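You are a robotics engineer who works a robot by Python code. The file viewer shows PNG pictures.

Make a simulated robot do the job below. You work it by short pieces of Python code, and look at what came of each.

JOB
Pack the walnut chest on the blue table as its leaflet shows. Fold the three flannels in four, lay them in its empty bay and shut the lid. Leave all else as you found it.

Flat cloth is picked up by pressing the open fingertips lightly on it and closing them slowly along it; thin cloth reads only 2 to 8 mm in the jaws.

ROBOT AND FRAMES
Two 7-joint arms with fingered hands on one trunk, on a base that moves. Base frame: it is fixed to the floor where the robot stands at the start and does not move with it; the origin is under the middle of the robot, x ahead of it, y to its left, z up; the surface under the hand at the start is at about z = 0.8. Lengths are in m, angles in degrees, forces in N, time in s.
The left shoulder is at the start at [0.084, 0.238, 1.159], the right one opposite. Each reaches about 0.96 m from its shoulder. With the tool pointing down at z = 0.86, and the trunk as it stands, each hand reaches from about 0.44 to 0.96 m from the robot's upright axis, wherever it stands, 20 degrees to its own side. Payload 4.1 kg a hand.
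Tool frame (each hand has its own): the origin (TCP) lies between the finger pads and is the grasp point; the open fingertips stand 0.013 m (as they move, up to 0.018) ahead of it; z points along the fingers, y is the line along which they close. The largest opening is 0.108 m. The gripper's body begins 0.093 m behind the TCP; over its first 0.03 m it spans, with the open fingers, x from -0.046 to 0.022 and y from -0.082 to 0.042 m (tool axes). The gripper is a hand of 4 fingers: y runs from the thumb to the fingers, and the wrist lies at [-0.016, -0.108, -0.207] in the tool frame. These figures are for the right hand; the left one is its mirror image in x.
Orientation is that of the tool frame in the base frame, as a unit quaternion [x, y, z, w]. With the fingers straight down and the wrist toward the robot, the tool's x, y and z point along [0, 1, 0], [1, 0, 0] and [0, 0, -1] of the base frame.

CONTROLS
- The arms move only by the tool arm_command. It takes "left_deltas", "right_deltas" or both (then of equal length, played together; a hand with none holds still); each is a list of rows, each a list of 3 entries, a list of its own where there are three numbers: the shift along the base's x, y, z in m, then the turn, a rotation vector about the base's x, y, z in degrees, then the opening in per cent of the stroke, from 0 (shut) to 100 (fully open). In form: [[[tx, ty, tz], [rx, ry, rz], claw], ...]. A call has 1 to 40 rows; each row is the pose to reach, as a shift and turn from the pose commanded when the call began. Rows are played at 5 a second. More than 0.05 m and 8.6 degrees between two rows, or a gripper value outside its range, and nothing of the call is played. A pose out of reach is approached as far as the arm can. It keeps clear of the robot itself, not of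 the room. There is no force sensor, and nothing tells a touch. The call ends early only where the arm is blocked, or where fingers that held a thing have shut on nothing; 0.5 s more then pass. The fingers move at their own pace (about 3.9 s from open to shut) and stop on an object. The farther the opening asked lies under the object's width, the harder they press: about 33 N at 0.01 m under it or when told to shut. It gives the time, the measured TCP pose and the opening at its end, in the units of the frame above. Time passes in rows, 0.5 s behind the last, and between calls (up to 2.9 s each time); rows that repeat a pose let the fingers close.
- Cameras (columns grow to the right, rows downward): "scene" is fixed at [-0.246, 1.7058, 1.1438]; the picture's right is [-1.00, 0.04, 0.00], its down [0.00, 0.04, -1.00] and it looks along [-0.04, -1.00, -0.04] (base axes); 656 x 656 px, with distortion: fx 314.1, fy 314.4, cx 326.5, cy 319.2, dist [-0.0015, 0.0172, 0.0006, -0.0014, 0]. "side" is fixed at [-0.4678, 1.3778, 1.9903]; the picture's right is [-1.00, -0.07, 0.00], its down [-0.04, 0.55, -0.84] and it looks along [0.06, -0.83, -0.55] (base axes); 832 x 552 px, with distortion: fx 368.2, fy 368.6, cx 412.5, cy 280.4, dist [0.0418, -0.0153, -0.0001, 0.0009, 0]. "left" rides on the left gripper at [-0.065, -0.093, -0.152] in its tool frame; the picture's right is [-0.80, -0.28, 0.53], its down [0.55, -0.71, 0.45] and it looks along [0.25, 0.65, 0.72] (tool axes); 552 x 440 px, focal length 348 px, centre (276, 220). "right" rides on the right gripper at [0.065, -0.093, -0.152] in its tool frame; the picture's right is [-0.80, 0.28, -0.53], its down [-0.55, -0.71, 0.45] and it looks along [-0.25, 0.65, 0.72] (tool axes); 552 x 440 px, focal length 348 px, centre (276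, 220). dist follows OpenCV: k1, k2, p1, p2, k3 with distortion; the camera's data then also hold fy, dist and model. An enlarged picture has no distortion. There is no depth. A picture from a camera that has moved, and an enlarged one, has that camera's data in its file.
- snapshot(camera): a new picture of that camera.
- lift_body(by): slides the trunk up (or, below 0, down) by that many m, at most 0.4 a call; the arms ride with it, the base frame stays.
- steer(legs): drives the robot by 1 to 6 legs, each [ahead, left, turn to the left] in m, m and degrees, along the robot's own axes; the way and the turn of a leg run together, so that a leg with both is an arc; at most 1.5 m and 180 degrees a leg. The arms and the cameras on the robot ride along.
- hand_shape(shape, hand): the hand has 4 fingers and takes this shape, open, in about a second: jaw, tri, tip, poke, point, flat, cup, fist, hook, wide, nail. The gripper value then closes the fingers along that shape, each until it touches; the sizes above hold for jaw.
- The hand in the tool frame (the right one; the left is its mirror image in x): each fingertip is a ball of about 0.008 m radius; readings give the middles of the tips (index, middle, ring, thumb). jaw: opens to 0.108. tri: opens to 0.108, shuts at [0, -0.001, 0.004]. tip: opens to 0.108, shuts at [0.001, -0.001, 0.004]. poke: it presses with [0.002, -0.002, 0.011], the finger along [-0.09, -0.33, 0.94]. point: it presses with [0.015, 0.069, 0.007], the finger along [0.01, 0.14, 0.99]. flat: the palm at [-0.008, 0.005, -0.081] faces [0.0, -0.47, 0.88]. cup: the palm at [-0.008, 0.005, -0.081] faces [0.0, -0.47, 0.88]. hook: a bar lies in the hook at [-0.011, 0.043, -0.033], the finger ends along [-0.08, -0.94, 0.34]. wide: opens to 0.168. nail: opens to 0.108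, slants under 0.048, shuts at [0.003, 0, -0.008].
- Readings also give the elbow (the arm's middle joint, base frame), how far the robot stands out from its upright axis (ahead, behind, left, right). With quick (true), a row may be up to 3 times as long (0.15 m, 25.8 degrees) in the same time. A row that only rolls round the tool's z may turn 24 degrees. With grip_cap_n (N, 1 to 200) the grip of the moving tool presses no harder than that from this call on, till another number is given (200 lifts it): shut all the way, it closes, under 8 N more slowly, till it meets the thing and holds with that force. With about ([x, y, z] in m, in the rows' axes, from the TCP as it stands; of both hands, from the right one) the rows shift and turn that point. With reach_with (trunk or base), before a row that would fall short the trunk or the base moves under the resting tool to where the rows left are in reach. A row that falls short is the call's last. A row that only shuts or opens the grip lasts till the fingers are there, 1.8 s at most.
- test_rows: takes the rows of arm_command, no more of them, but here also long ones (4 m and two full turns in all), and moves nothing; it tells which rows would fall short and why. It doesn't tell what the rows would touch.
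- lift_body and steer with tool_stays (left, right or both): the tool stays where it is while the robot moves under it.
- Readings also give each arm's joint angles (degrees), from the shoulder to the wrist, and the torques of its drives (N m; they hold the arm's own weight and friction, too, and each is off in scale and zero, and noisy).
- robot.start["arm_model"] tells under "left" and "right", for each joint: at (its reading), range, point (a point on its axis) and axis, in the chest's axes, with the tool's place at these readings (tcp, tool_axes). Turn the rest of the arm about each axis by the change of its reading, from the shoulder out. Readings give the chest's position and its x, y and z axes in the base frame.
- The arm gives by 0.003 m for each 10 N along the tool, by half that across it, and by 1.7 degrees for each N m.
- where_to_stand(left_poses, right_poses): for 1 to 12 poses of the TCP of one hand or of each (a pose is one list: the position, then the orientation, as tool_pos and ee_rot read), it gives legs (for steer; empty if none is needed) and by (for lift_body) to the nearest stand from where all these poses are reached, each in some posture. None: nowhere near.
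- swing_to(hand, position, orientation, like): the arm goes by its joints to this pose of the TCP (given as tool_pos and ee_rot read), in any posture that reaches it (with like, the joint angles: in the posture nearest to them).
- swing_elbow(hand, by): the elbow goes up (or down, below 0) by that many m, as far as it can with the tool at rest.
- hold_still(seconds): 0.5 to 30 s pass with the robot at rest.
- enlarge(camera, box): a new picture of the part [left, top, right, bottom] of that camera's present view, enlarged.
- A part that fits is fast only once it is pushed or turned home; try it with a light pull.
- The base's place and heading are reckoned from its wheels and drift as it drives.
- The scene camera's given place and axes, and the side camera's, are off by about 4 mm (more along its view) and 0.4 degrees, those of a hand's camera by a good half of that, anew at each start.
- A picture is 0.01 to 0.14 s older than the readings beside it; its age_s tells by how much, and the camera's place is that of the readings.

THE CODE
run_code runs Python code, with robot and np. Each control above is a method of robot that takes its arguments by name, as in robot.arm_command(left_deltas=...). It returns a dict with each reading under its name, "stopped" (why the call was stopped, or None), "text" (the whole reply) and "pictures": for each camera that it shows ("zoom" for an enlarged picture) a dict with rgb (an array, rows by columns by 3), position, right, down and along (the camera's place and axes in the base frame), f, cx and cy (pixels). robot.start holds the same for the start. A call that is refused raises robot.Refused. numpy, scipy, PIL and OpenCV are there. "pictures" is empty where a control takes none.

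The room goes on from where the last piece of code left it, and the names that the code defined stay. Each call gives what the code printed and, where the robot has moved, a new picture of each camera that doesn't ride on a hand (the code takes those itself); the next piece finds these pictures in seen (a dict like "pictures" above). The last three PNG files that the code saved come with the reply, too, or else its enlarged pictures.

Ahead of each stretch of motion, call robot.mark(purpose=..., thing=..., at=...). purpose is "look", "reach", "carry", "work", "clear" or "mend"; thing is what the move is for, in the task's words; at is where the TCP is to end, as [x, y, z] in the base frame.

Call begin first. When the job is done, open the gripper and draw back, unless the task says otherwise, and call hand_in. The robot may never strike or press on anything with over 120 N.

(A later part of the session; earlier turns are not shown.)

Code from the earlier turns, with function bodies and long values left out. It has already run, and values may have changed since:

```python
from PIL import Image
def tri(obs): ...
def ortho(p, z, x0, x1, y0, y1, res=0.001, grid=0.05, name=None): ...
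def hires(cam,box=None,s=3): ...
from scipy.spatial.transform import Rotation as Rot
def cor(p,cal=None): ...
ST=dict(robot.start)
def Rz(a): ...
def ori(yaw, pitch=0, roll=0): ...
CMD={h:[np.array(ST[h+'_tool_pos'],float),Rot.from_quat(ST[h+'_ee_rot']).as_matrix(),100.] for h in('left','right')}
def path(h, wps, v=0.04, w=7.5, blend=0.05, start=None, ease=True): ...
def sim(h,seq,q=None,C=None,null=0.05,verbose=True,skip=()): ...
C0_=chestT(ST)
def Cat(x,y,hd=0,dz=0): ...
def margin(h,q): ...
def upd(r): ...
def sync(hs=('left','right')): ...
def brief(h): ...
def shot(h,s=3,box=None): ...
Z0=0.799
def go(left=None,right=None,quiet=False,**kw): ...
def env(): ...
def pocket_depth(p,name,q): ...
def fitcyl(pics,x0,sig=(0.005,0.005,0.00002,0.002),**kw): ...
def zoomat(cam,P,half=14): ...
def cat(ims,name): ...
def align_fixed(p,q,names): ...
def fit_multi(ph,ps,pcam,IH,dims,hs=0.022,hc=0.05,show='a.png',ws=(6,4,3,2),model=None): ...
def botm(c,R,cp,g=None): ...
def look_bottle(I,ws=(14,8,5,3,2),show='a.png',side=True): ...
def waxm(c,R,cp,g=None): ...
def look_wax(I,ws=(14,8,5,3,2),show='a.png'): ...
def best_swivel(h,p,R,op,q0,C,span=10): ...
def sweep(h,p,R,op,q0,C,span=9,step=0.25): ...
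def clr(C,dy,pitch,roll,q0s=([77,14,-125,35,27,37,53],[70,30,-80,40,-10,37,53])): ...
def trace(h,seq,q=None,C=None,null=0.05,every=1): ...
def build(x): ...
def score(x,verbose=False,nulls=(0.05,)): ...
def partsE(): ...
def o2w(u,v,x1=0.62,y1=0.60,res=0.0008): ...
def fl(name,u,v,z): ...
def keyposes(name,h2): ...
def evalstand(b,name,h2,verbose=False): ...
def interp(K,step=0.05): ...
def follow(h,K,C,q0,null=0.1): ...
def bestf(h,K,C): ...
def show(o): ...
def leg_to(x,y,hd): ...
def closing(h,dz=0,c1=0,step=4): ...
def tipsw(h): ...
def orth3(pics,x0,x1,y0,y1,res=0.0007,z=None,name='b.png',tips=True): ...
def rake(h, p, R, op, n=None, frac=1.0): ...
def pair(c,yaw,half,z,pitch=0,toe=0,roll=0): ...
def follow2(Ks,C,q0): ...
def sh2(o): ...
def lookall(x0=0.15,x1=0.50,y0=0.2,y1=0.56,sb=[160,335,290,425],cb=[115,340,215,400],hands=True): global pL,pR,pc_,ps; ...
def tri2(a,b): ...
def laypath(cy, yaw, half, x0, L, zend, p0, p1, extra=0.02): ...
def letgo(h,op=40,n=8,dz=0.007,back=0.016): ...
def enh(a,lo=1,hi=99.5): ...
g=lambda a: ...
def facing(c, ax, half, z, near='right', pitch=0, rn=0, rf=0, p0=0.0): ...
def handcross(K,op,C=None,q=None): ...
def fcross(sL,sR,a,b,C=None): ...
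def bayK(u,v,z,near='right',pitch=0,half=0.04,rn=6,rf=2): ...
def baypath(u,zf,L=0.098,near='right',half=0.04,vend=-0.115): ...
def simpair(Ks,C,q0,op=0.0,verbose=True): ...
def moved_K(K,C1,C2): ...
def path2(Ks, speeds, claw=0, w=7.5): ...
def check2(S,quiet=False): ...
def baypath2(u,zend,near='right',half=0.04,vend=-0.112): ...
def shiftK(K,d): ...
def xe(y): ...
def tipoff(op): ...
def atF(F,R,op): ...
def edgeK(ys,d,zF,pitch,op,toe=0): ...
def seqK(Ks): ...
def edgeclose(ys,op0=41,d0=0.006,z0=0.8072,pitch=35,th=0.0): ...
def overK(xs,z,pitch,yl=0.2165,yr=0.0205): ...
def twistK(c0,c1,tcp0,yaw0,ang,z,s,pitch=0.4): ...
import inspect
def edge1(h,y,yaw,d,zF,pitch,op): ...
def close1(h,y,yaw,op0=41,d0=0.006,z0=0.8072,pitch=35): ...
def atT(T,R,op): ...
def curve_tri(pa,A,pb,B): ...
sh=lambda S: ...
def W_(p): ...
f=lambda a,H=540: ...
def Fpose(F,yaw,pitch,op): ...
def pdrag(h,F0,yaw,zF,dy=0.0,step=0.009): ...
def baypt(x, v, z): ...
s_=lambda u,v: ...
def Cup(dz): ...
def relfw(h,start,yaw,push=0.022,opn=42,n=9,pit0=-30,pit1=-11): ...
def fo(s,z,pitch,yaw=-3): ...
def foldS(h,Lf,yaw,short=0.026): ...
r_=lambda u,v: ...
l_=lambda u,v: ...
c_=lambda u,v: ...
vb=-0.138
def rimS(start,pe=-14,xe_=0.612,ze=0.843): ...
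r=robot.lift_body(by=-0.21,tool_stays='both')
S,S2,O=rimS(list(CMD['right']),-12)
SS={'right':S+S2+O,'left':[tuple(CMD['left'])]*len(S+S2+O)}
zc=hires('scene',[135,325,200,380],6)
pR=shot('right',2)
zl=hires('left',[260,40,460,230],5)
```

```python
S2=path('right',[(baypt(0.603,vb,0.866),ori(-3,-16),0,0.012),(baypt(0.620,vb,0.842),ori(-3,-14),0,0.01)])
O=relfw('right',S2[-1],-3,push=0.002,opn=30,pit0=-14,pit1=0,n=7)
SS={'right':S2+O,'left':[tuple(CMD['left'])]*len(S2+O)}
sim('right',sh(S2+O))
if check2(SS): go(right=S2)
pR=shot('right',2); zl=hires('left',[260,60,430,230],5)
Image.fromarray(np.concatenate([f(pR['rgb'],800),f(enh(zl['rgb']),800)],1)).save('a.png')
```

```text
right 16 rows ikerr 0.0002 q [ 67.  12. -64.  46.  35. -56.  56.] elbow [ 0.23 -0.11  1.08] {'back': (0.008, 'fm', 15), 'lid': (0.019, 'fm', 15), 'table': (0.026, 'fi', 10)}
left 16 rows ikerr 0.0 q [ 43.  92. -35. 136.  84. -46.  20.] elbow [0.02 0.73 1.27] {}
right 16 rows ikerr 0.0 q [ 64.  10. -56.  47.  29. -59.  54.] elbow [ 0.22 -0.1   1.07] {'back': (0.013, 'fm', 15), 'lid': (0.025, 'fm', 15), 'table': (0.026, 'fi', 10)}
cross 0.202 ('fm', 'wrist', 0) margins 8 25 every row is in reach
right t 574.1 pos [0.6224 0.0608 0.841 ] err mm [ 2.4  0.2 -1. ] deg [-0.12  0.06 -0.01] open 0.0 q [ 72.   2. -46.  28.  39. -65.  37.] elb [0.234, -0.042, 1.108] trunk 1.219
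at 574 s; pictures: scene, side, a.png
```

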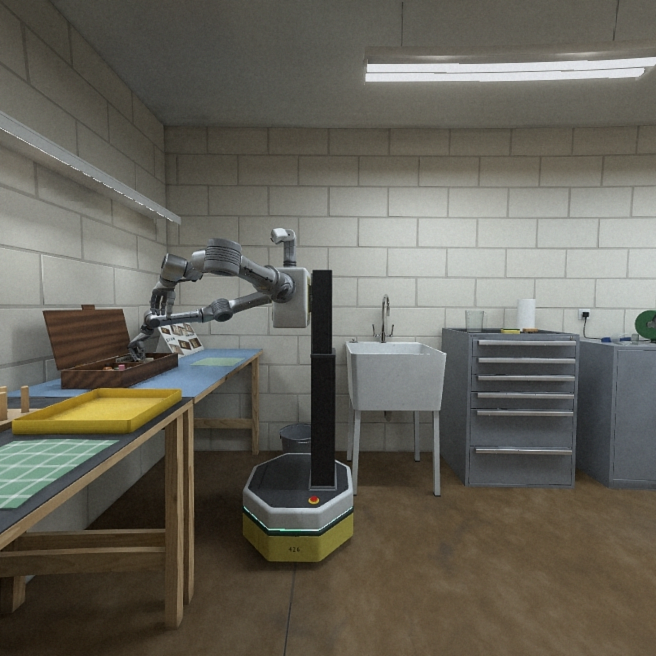

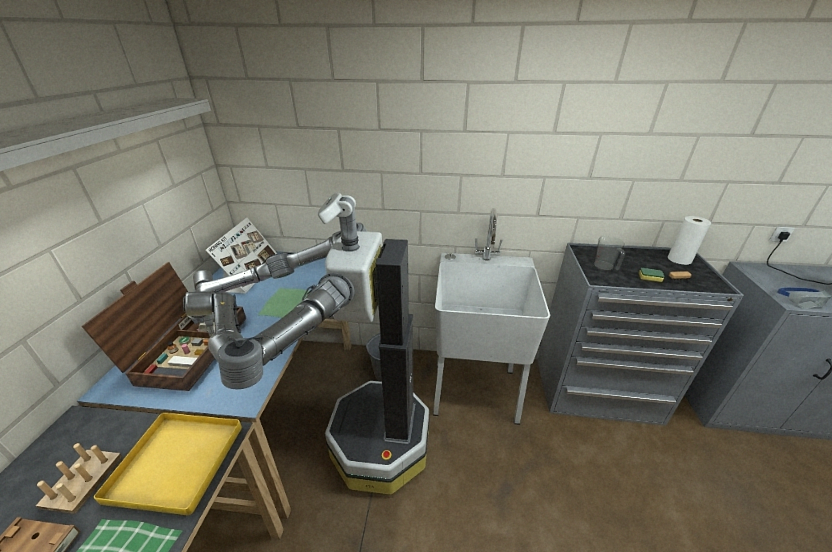

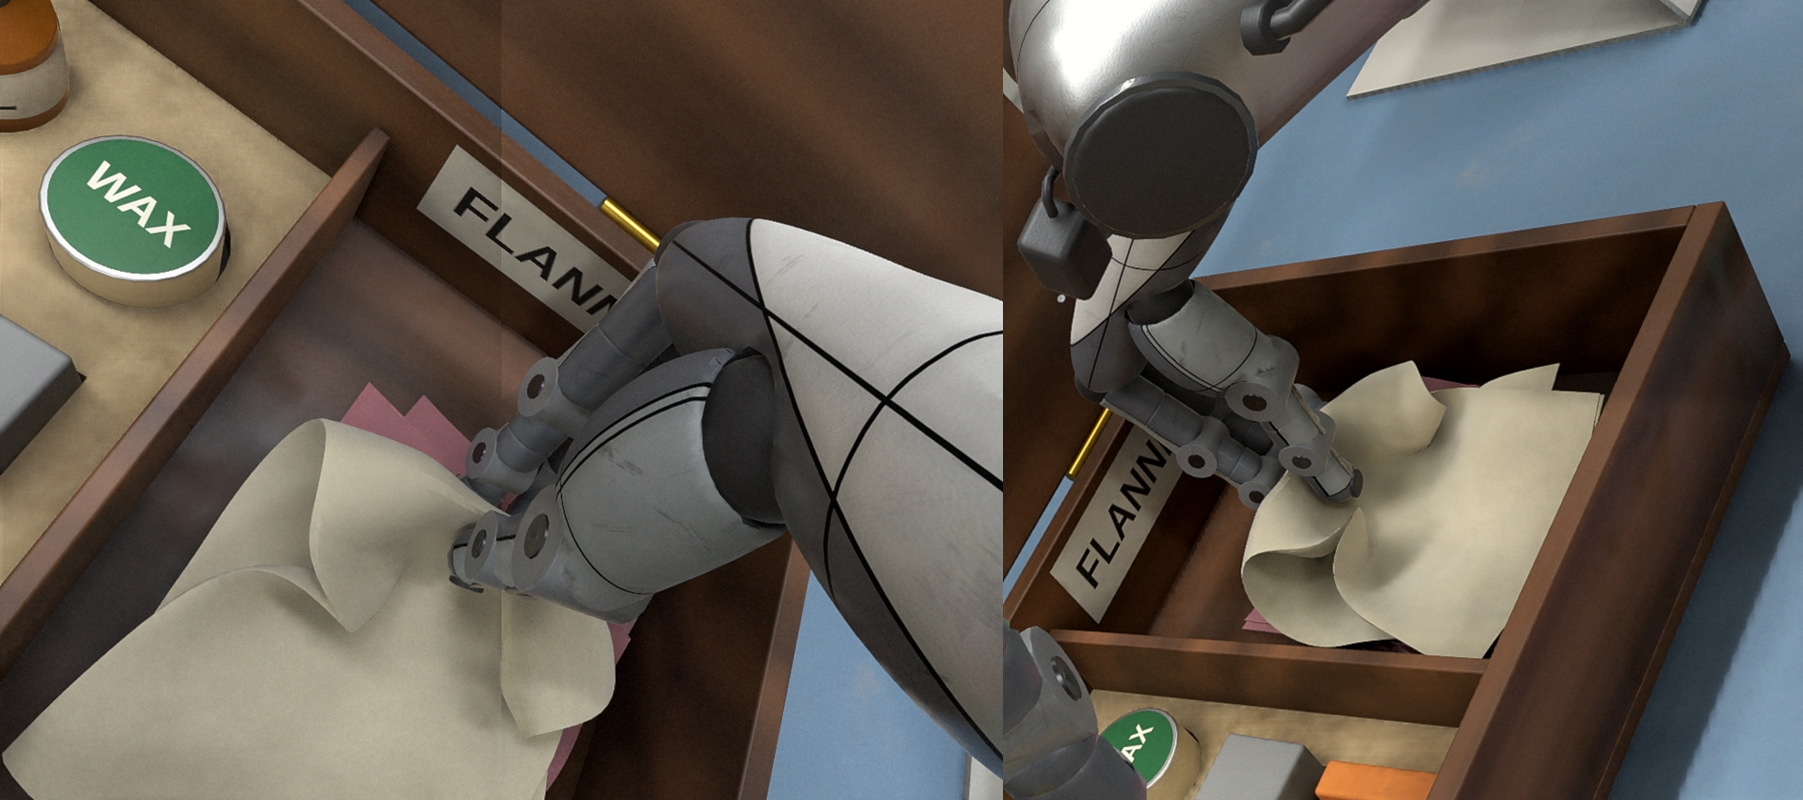

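```python
U=path('right',[(O[-1][0]+[-0.002,0,0.04],ori(-3,2),32,0.014),(O[-1][0]+[-0.04,0,0.095],ori(-3,8),36,0.022)],start=list(O[-1]))
sim('right',sh(O+U))
robot.mark(purpose='clear',thing='cream flannel',at=[round(float(v),3) for v in U[-1][0]])
go(right=O+U)
pR=shot('right',2); zl=hires('left',[260,80,430,230],5)
Image.fromarray(np.concatenate([f(pR['rgb'],800),f(enh(zl['rgb']),800)],1)).save('a.png')
```

```text
right 15 rows ikerr 0.0 q [ 59.  18. -51.  76.  19. -74.  59.] elbow [ 0.21 -0.17  1.05] {'back': (0.008, 'fm', 6), 'lid': (0.019, 'fm', 6), 'table': (0.026, 'fi', 1)}
right t 577.6 pos [0.5977 0.0597 0.9354] err mm [ 0.   0.  -0.6] deg [-0.2  -0.02 -0.02] open 0.0389 q [ 56.  16. -45.  77.  14. -77.  55.] elb [0.203, -0.155, 1.033] trunk 1.218
at 578 s; pictures: scene, side, a.png
```

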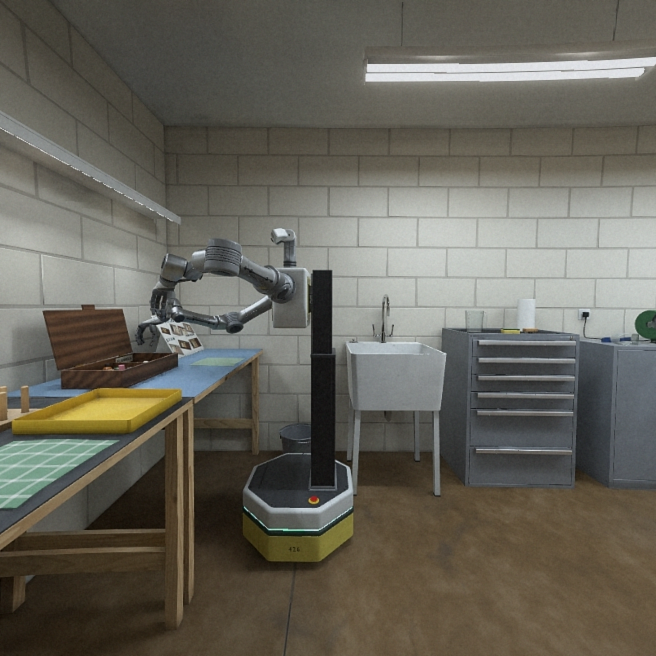

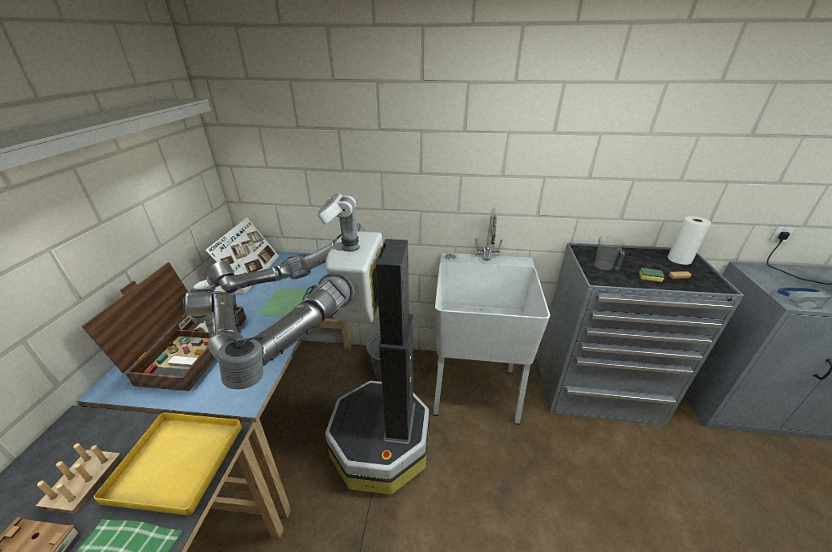

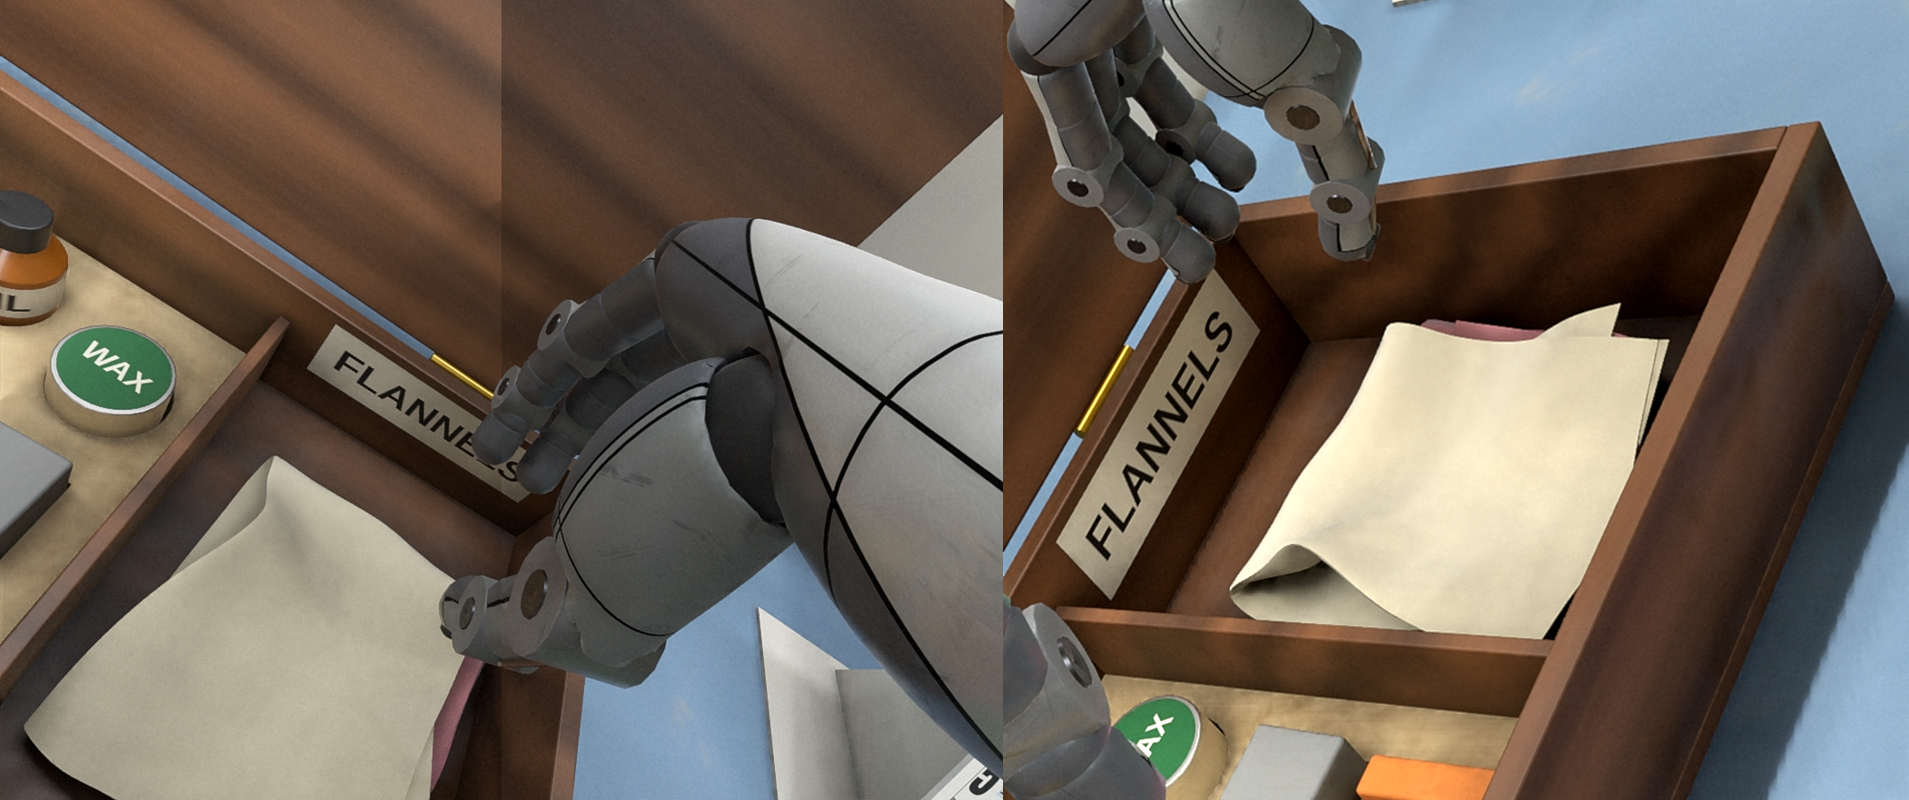

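```python
kr=880/800; kl=zl['rgb'].shape[0]/800; w0=1003
for nm,a,b in (('peak',(268,503),(1312,546)),('farleft',(275,457),(1232,592))): print(nm,tri([(cor(pR),a[0]*kr,a[1]*kr),(cor(zl),(b[0]-w0)*kl,b[1]*kl)]))
ps=hires('side',[250,280,325,330],6); a=ortho(cor(ps),Z0+0.001,0.12,0.46,-0.33,0.0,res=0.0005); Image.fromarray(a).save('b.png')
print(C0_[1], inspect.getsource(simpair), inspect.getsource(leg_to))
```

```text
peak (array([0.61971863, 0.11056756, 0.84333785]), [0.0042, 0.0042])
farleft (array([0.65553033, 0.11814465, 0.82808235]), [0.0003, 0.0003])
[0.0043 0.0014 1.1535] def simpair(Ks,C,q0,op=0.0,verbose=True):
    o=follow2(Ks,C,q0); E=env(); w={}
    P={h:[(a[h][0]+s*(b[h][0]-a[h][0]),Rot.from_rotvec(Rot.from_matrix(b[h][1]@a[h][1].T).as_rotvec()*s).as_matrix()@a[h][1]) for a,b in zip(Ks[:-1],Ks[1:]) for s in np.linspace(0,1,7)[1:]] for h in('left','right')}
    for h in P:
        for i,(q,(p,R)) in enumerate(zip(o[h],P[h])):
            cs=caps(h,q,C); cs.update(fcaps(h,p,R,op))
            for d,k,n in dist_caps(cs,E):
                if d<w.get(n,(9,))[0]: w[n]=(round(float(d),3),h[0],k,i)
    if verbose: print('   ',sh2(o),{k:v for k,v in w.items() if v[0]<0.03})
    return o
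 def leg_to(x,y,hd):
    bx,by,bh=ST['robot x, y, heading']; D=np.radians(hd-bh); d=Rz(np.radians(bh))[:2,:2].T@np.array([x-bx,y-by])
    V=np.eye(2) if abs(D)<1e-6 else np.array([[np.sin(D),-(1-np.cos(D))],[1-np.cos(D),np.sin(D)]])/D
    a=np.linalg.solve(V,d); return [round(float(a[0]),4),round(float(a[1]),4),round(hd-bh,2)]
at 578 s; pictures: b.png
```

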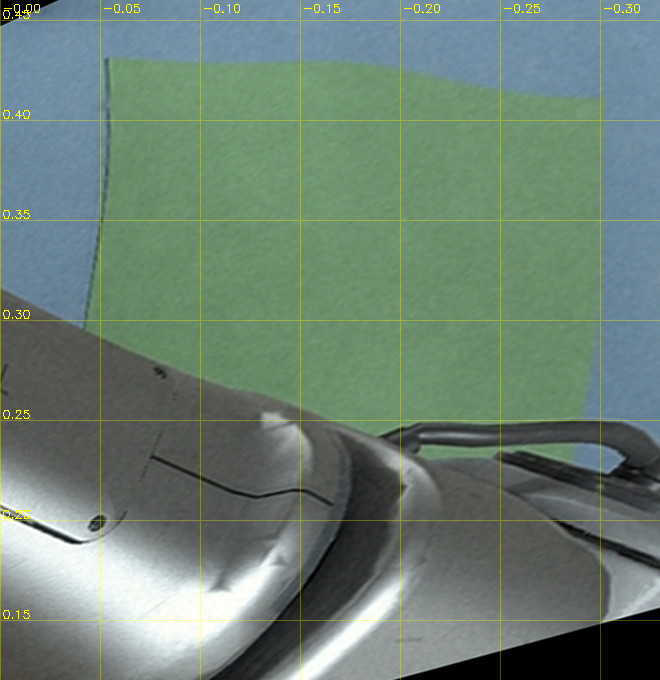

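```python
ysG={'left':-0.058,'right':-0.256}
def seq_hand(h,y):
    Ks=[edgeK({h:y},0.054,0.856,35,72)[h],edgeK({h:y},0.054,0.807,35,72)[h],edgeK({h:y},0.006,0.807,35,41)[h]]
    x0=Ks[-1][0][0]+0.01
    for dx,z,p in((0.008,0.85,32),(0.053,0.884,22),(0.105,0.888,10),(0.155,0.864,0),(0.195,0.824,-18),(0.235,0.825,-10)): Ks.append((np.array([x0+dx,y-dx*0.08,z]),ori(-4,p)))
    return Ks
def interp(Ks,n=4):
    o=[]
    for a,b in zip(Ks[:-1],Ks[1:]):
        for s in np.linspace(0,1,n+1)[1:]: o.append((a[0]+s*(b[0]-a[0]),Rot.from_rotvec(Rot.from_matrix(b[1]@a[1].T).as_rotvec()*s).as_matrix()@a[1],40))
    return o
q0={'left':np.radians([6,32,-92,109,-67,-88,104]),'right':np.radians([10,22,-93,100,-59,-96,100])}
cG=np.array([0.30,-0.168])
for st in [(-0.18,0.04,-3,0.18),(-0.18,0.04,-12,0.18),(-0.18,0.04,-20,0.18),(-0.18,0.04,-12,0.24),(-0.18,0.04,-20,0.24)]:
    C=Cat(*st); out=[]
    for h in('left','right'):
        Ks=seq_hand(h,ysG[h]); qs=sim(h,interp([Ks[0]]+Ks),q=q0[h],C=C,verbose=False); m=[round(margin(h,q)) for q in qs[3::4]]; out.append(m)
        wr=(Ks[2][0]+Ks[2][1]@np.array([0.016 if h=='left' else -0.016,-0.108,-0.207])-C[1])@C[0]; out.append(wr.round(2))
        if h=='left': ql=qs[-1]
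        else: qr=qs[-1]
    print(st,out)
    for h,y0,y1,qq in(('left',-85,12,ql),('left',-70,27,ql),('right',85,-12,qr),('right',65,-32,qr)):
        K=[(np.r_[cG,0.8122],ori(y,1.8)) for y in [-4]+list(np.linspace(y0,y1,5))]; qs=sim(h,interp(K,8),q=qq,C=C,verbose=False); print('    twist',h,y0,y1,[round(margin(h,q)) for q in qs[7::8]],np.degrees(qs[7]).round())
```

```text
(-0.18, 0.04, -3, 0.18) [[31, 30, 30, 29, 24, 18, 16, 16, 21], array([ 0.1 , -0.07, -0.43]), [32, 40, 40, 27, 16, 12, 19, 32, 36], array([ 0.1 , -0.3 , -0.43])]
    twist left -85 12 [36, 32, 26, 19, 12] [ 52.  13. -85.  87.  46. -39.   9.]
    twist left -70 27 [34, 28, 22, 15, 7] [ 44.  11. -80.  88.  28. -47.  27.]
    twist right 85 -12 [20, 35, 31, 29, 30] [  70.   54. -127.  101.   25.    9.   29.]
    twist right 65 -32 [36, 31, 29, 29, 24] [  52.   60. -105.  108.   21.  -10.   37.]
(-0.18, 0.04, -12, 0.18) [[29, 32, 31, 30, 25, 19, 18, 19, 23], array([ 0.1 , -0.05, -0.43]), [34, 43, 40, 28, 17, 15, 23, 38, 42], array([ 0.14, -0.28, -0.43])]
    twist left -85 12 [43, 37, 30, 23, 15] [ 41.  20. -74.  94.  39. -46.   8.]
    twist left -70 27 [40, 33, 25, 18, 10] [ 34.  17. -70.  95.  23. -53.  23.]
    twist right 85 -12 [13, 39, 35, 33, 35] [  78.   40. -134.   96.   35.   13.   25.]
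    twist right 65 -32 [36, 35, 33, 34, 26] [  62.   49. -111.  103.   32.   -9.   30.]
(-0.18, 0.04, -20, 0.18) [[27, 33, 32, 31, 26, 21, 20, 19, 25], array([ 0.11, -0.03, -0.43]), [35, 45, 42, 29, 19, 19, 27, 44, 48], array([ 0.18, -0.25, -0.43])]
    twist left -85 12 [44, 41, 32, 24, 16] [ 31.  26. -64. 100.  35. -51.   7.]
    twist left -70 27 [43, 35, 27, 19, 11] [ 25.  21. -60. 101.  19. -56.  21.]
    twist right 85 -12 [7, 35, 39, 38, 40] [  84.   27. -140.   89.   41.   19.   25.]
    twist right 65 -32 [31, 40, 38, 39, 28] [  70.   38. -116.   98.   42.   -6.   24.]
(-0.18, 0.04, -12, 0.24) [[31, 30, 30, 31, 28, 24, 22, 22, 25], array([ 0.1 , -0.05, -0.49]), [40, 35, 36, 40, 28, 25, 32, 47, 51], array([ 0.14, -0.28, -0.49])]
    twist left -85 12 [42, 37, 29, 22, 15] [ 44.  19. -85.  84.  38. -33.  14.]
    twist left -70 27 [40, 32, 25, 18, 10] [ 36.  17. -78.  85.  20. -41.  29.]
    twist right 85 -12 [18, 38, 46, 44, 45] [  68.   37. -129.   83.   19.   17.   37.]
    twist right 65 -32 [35, 46, 44, 45, 36] [  57.   44. -112.   91.   20.   -3.   39.]
(-0.18, 0.04, -20, 0.24) [[28, 31, 30, 32, 29, 25, 24, 24, 28], array([ 0.11, -0.03, -0.49]), [43, 37, 38, 41, 30, 29, 37, 53, 57], array([ 0.18, -0.25, -0.49])]
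    twist left -85 12 [49, 41, 32, 25, 17] [ 36.  26. -76.  91.  33. -37.  13.]
    twist left -70 27 [45, 36, 28, 20, 13] [ 27.  22. -69.  91.  16. -45.  27.]
    twist right 85 -12 [11, 31, 51, 49, 47] [  74.   25. -136.   76.   26.   22.   35.]
    twist right 65 -32 [28, 50, 48, 46, 36] [  64.   33. -119.   87.   30.    0.   34.]
at 578 s; pictures: none, as the robot has not moved
```

```python
robot.mark(purpose='reach',thing='green flannel',at=[0.16,-0.256,0.80])
r=robot.lift_body(by=0.14); upd(r); sync(); brief('left'); brief('right'); print(ST['robot x, y, heading'])
def to_now(K,new):
    bx,by,bh=ST['robot x, y, heading']; Rn=Rz(np.radians(new[2])); Rc=Rz(np.radians(bh)); o={}
    for h in('left','right'):
        p,R=K[h]; pb=Rn.T@(p-np.array([new[0],new[1],0])); o[h]=(Rc@pb+np.array([bx,by,0]),Rc@Rn.T@R)
    o['claw']=K['claw']; return o
NEW=(-0.18,0.04,-12)
Kp=edgeK(ysG,0.075,0.90,30,72); K1=to_now(Kp,NEW); print(K1['left'][0],K1['right'][0])
Km={'left':(np.array([0.30,0.24,1.06]),ori(-18,18)),'right':(np.array([0.37,-0.08,1.0]),ori(2,20)),'claw':66}
SS=path2([Km,K1],[0.04,0.04]); print(len(SS['left'])); check2(SS)
```

```text
left t 579.9 pos [0.3507 0.3813 1.2348] err mm [0. 0. 0.] deg [0. 0. 0.] open 0.0755 q [ 48.  95. -41. 137.  84. -43.  21.] elb [0.01, 0.723, 1.425] trunk 1.358
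right t 579.9 pos [0.5983 0.06   1.0744] err mm [0. 0. 0.] deg [0. 0. 0.] open 0.0389 q [ 56.  16. -46.  77.  15. -77.  56.] elb [0.204, -0.156, 1.173] trunk 1.358
[-0.1999, 0.1296, -3.2]
[0.16876779 0.08792117 0.88019731] [ 0.18927553 -0.10926261  0.88019731]
16
left 16 rows ikerr 0.0531 q [ -2.  10. -75. 100. -67. -85.  88.] elbow [-0.12  0.4   0.98] {}
right 16 rows ikerr 0.0 q [-22.  40. -40. 116. -59. -32.  85.] elbow [-0.27 -0.33  1.07] {}
cross 0.026 ('cam', 'cam', 15) margins 1 19 every row is in reach
at 580 s; pictures: scene, side
```

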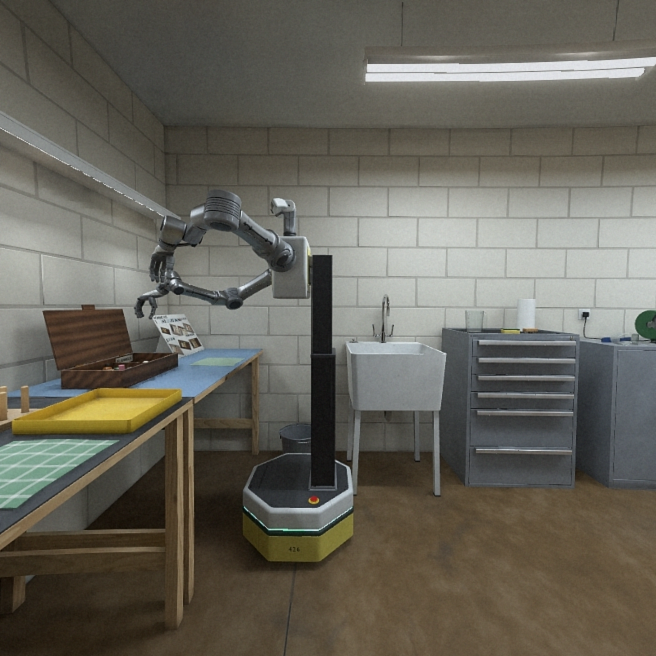

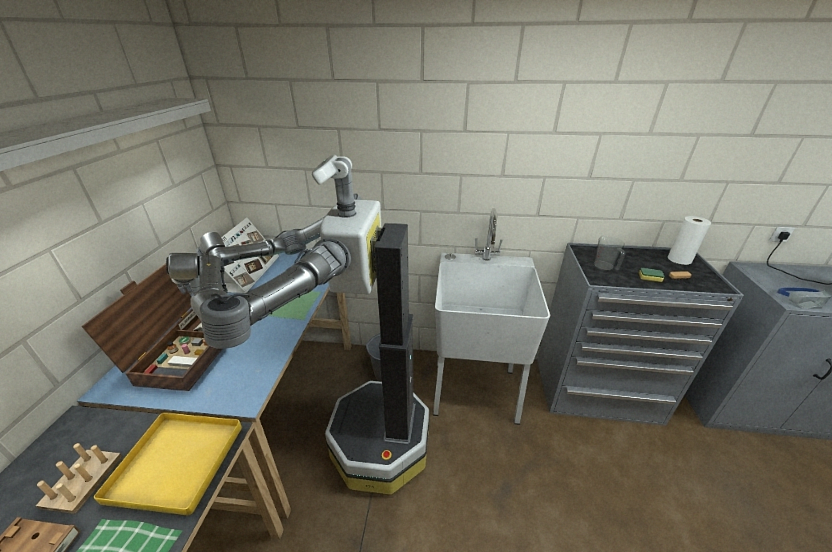

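```python
Ka={'left':(np.array([0.37,0.33,1.09]),ori(-36,10)),'right':(np.array([0.47,-0.03,1.03]),ori(0,14)),'claw':{'left':70,'right':52}}
Kb={'left':(np.array([0.30,0.19,0.95]),ori(-12,20)),'right':(np.array([0.31,-0.10,0.94]),ori(3,23)),'claw':70}
SS=path2([Ka,Kb,K1],[0.04,0.04,0.036]); print(len(SS['left']))
if check2(SS):
    go(**SS)
    lg=leg_to(*NEW); print(lg, ST['stands out'])
    r=robot.steer(legs=[lg]); upd(r); sync(); print(r['stopped'],ST['robot x, y, heading']); brief('left'); brief('right')
    lookall(0.10,0.46,-0.34,0.02,sb=[250,275,340,335],cb=[180,345,260,380])
```

```text
17
left 17 rows ikerr 0.0 q [ -6.   9. -72. 100. -69. -80.  86.] elbow [-0.15  0.39  0.98] {}
right 17 rows ikerr 0.0 q [-22.  40. -40. 116. -58. -32.  84.] elbow [-0.28 -0.33  1.07] {}
cross 0.026 ('cam', 'cam', 16) margins 7 22 every row is in reach
left t 584.6 pos [0.1679 0.0874 0.8809] err mm [-0.9 -0.5  0.7] deg [ 0.03 -0.12 -0.12] open 0.0771 q [ -1.  11. -77. 101. -66. -86.  88.] elb [-0.116, 0.404, 0.977] trunk 1.359
right t 584.6 pos [ 0.189  -0.1098  0.8815] err mm [-0.3 -0.5  1.3] deg [ 0.17 -0.29  0.  ] open 0.0775 q [-24.  37. -37. 116. -57. -29.  80.] elb [-0.289, -0.313, 1.063] trunk 1.359
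[0.0316, -0.0862, -8.8] [0.46, 0.29, 0.34, 0.53]
None [-0.1791, 0.0404, -11.9]
left t 586.1 pos [ 0.1768 -0.0594  0.8806] err mm [0. 0. 0.] deg [0. 0. 0.] open 0.0772 q [ -1.  11. -77. 101. -66. -86.  88.] elb [-0.055, 0.299, 0.977] trunk 1.359
right t 586.1 pos [ 0.1673 -0.2573  0.8808] err mm [0. 0. 0.] deg [0. 0. 0.] open 0.0775 q [-24.  37. -37. 116. -57. -29.  80.] elb [-0.337, -0.382, 1.063] trunk 1.359
at 586 s; pictures: scene, side, b.png, a.png
```

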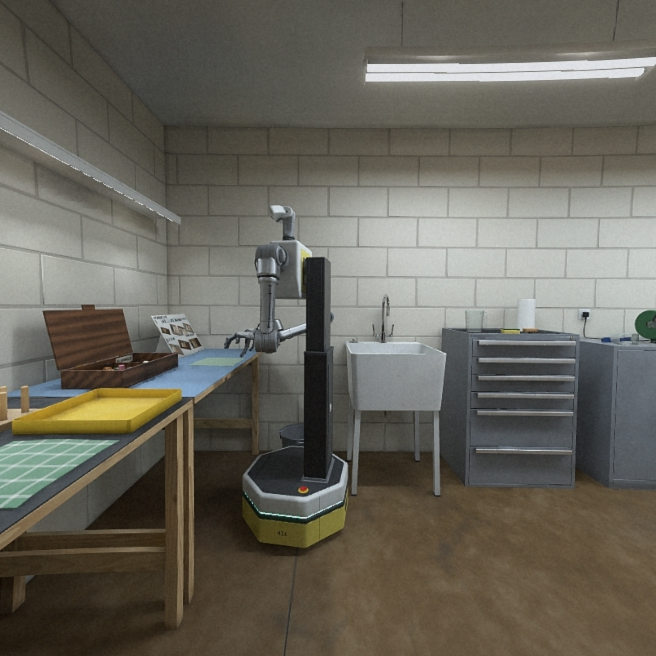

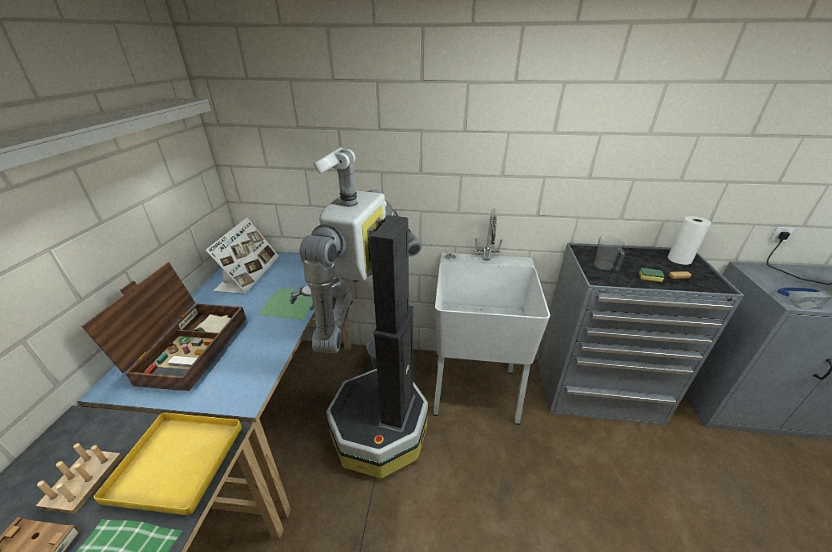

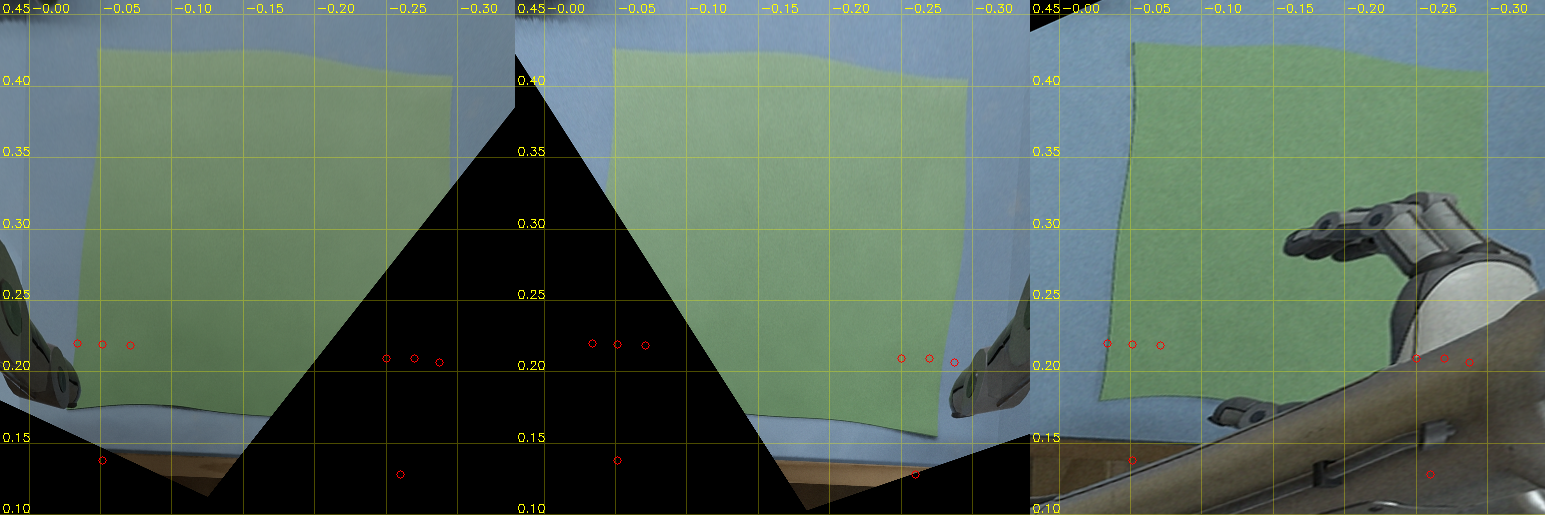

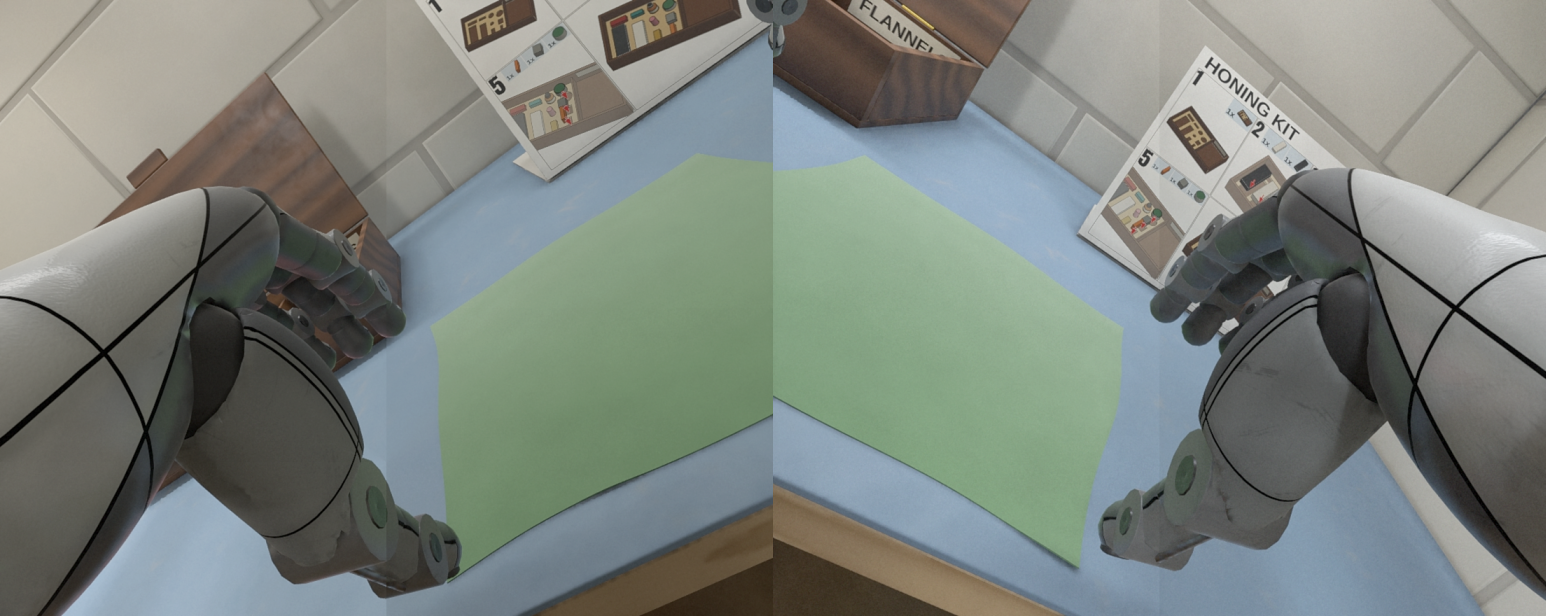

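```python
DR=np.array([-0.005,0.005,0.0])
ysG={'left':-0.056,'right':-0.254}
def eK(dl,dr,z,op,pitch=35):
    a=edgeK({'left':ysG['left']},dl,z,pitch,op); b=edgeK({'right':ysG['right']},dr,z,pitch,op); return {'left':a['left'],'right':b['right'],'claw':op}
Ks=[eK(0.068,0.066,0.892,72,32),eK(0.058,0.055,0.877,72,34),eK(0.054,0.050,0.858,72),eK(0.054,0.050,0.838,72),eK(0.054,0.050,0.820,72),eK(0.054,0.050,0.8105,72),eK(0.054,0.050,0.807,72)]
A=seqK(Ks)
Kd=[eK(0.054-0.048*s,0.050-0.044*s,0.807,72-31*s) for s in np.r_[0.04,0.14,0.28,0.42,0.56,0.70,0.84,0.95,1.0]]
D=seqK(Kd); Cc=seqK(edgeclose(ysG))
al={h:A[h]+D[h]+Cc[h] for h in A}
for p,R,c in A['right']: print(p.round(3),round(c),'F',(p+R@tipoff(c)[0]).round(3),'T',(p+R@tipoff(c)[1]).round(3))
if check2(al):
    go(**{h:A[h]+D[h] for h in A})
    lookall(0.08,0.42,-0.34,0.02,sb=[250,275,340,335],cb=[180,345,260,380])
```

```text
[ 0.16  -0.25   0.871] 72 F [ 0.202 -0.252  0.892] T [ 0.122 -0.248  0.843]
[ 0.15  -0.25   0.854] 72 F [ 0.191 -0.252  0.877] T [ 0.112 -0.248  0.826]
[ 0.145 -0.249  0.835] 72 F [ 0.186 -0.251  0.858] T [ 0.108 -0.248  0.805]
[ 0.145 -0.249  0.815] 72 F [ 0.186 -0.251  0.838] T [ 0.108 -0.248  0.785]
[ 0.145 -0.249  0.797] 72 F [ 0.186 -0.251  0.82 ] T [ 0.108 -0.248  0.767]
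[ 0.145 -0.249  0.787] 72 F [ 0.186 -0.251  0.81 ] T [ 0.108 -0.248  0.758]
[ 0.145 -0.249  0.784] 72 F [ 0.186 -0.251  0.807] T [ 0.108 -0.248  0.754]
left 28 rows ikerr 0.0 q [-13.   8. -69.  85. -85. -73. 103.] elbow [-0.14  0.29  0.98] {'table': (-0.001, 'fm', 12)}
right 28 rows ikerr 0.0 q [-16.  46. -53. 101. -89. -41. 123.] elbow [-0.3  -0.44  1.08] {'table': (-0.001, 'fm', 12)}
cross 0.026 ('cam', 'cam', 15) margins 31 31 every row is in reach
left t 590.4 pos [ 0.1236 -0.0475  0.7952] err mm [-1.   2.5  2. ] deg [-0.05 -0.33 -0.02] open 0.043 q [ -5.  10. -82.  82. -76. -85. 108.] elb [-0.082, 0.303, 0.978] trunk 1.359
right t 590.4 pos [ 0.1145 -0.246   0.7944] err mm [-0.2  2.   1.2] deg [-0.04 -0.07  0.24] open 0.0451 q [ -27.   36.  -34.   98. -110.  -25.  134.] elb [-0.355, -0.371, 1.068] trunk 1.359
at 590 s; pictures: scene, side, b.png, a.png
```

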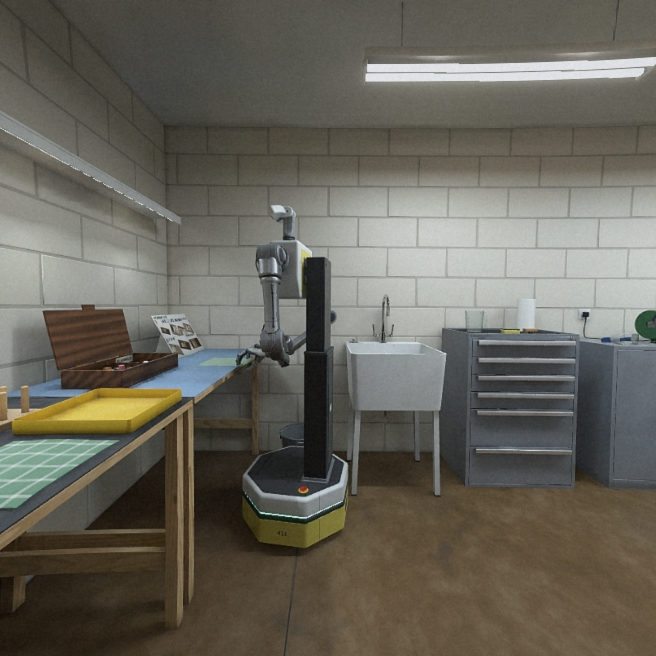

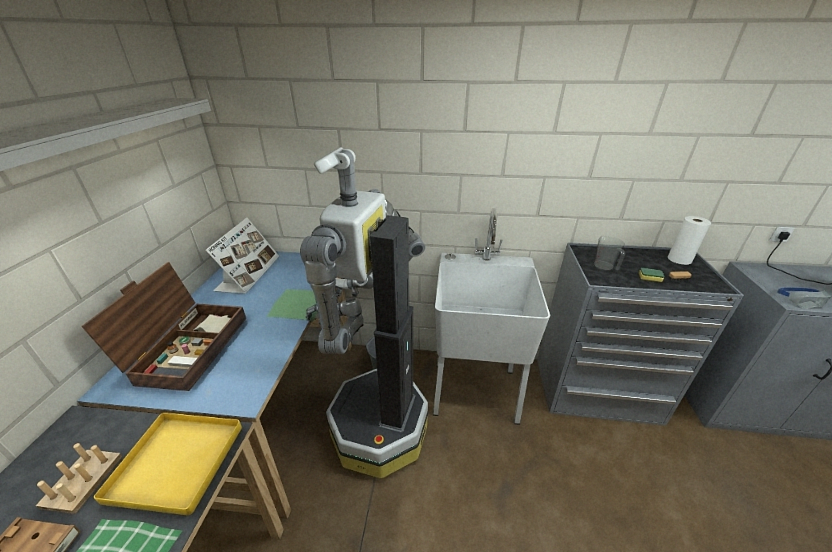

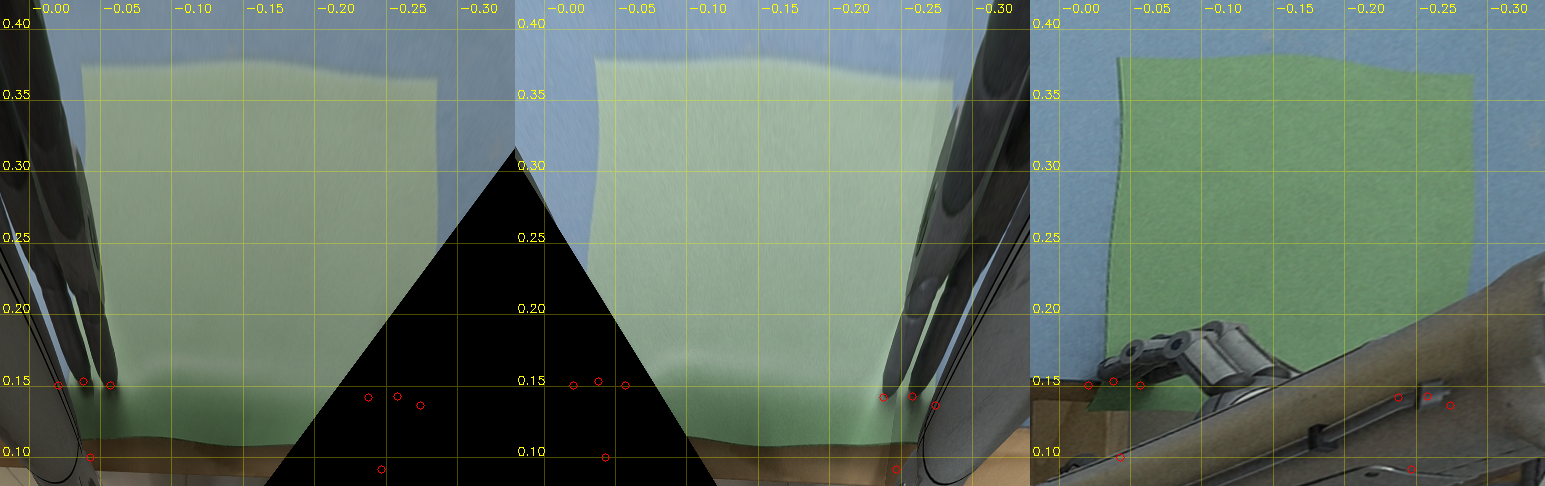

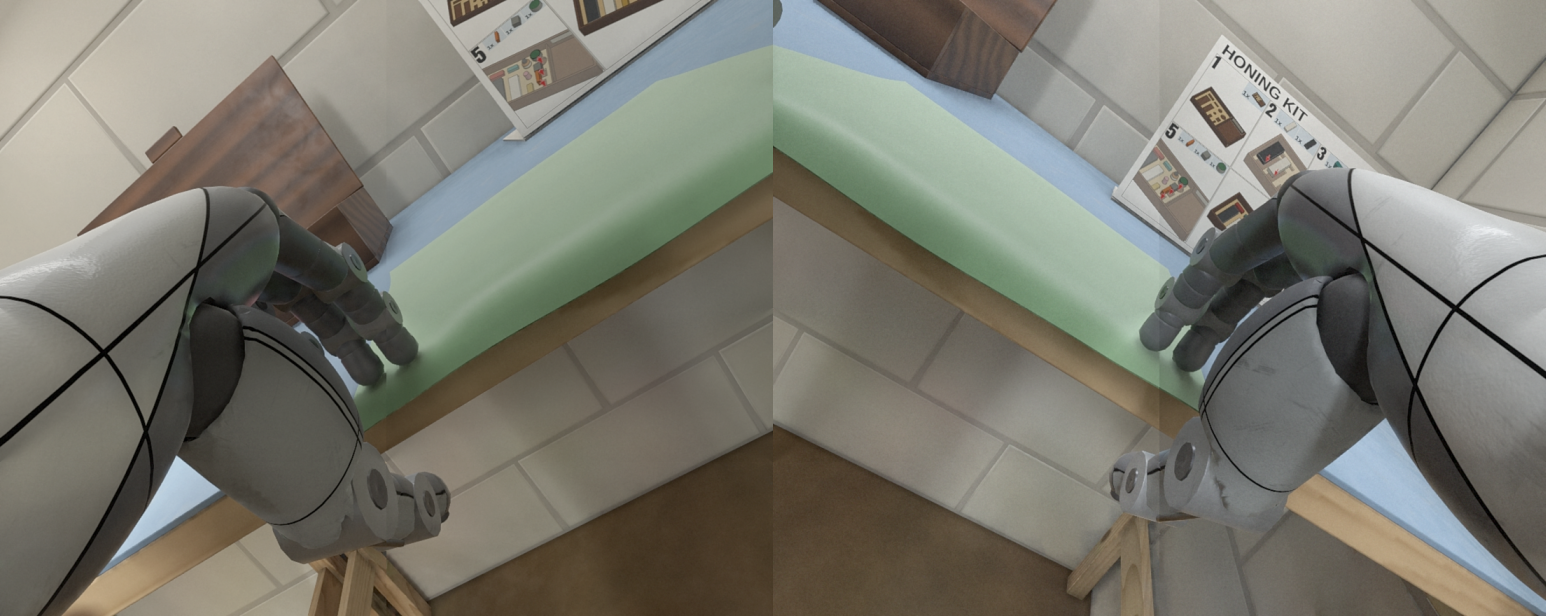

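```python
go(**Cc,grip_cap_n=14)
lookall(0.08,0.42,-0.34,0.02,sb=[250,275,340,335],cb=[180,345,260,380]); print(tipsw('left'),tipsw('right'))
```

```text
left t 594.2 pos [ 0.1342 -0.0495  0.8128] err mm [-0.5  1.   0.7] deg [-0.05  0.03 -0.02] open 0.0019 q [ -4.  11. -81.  86. -75. -85. 104.] elb [-0.076, 0.305, 0.978] trunk 1.359
right t 594.2 pos [ 0.1243 -0.247   0.8124] err mm [-0.5  1.5  0.3] deg [-0.01  0.1   0.16] open 0.0 q [ -28.   34.  -31.  101. -106.  -22.  129.] elb [-0.361, -0.362, 1.067] trunk 1.359
[[ 0.14319748 -0.05835155  0.81451623]
 [ 0.14358977 -0.04004841  0.81487834]
 [ 0.13894661 -0.02239842  0.81540652]
 [ 0.13208607 -0.05110078  0.80942675]] [[ 0.12844152 -0.24048484  0.80934378]
 [ 0.13057771 -0.25519851  0.81021255]
 [ 0.12447889 -0.27513814  0.81221885]
 [ 0.12011276 -0.24590896  0.80396041]]
at 596 s; pictures: scene, side, b.png, a.png
```

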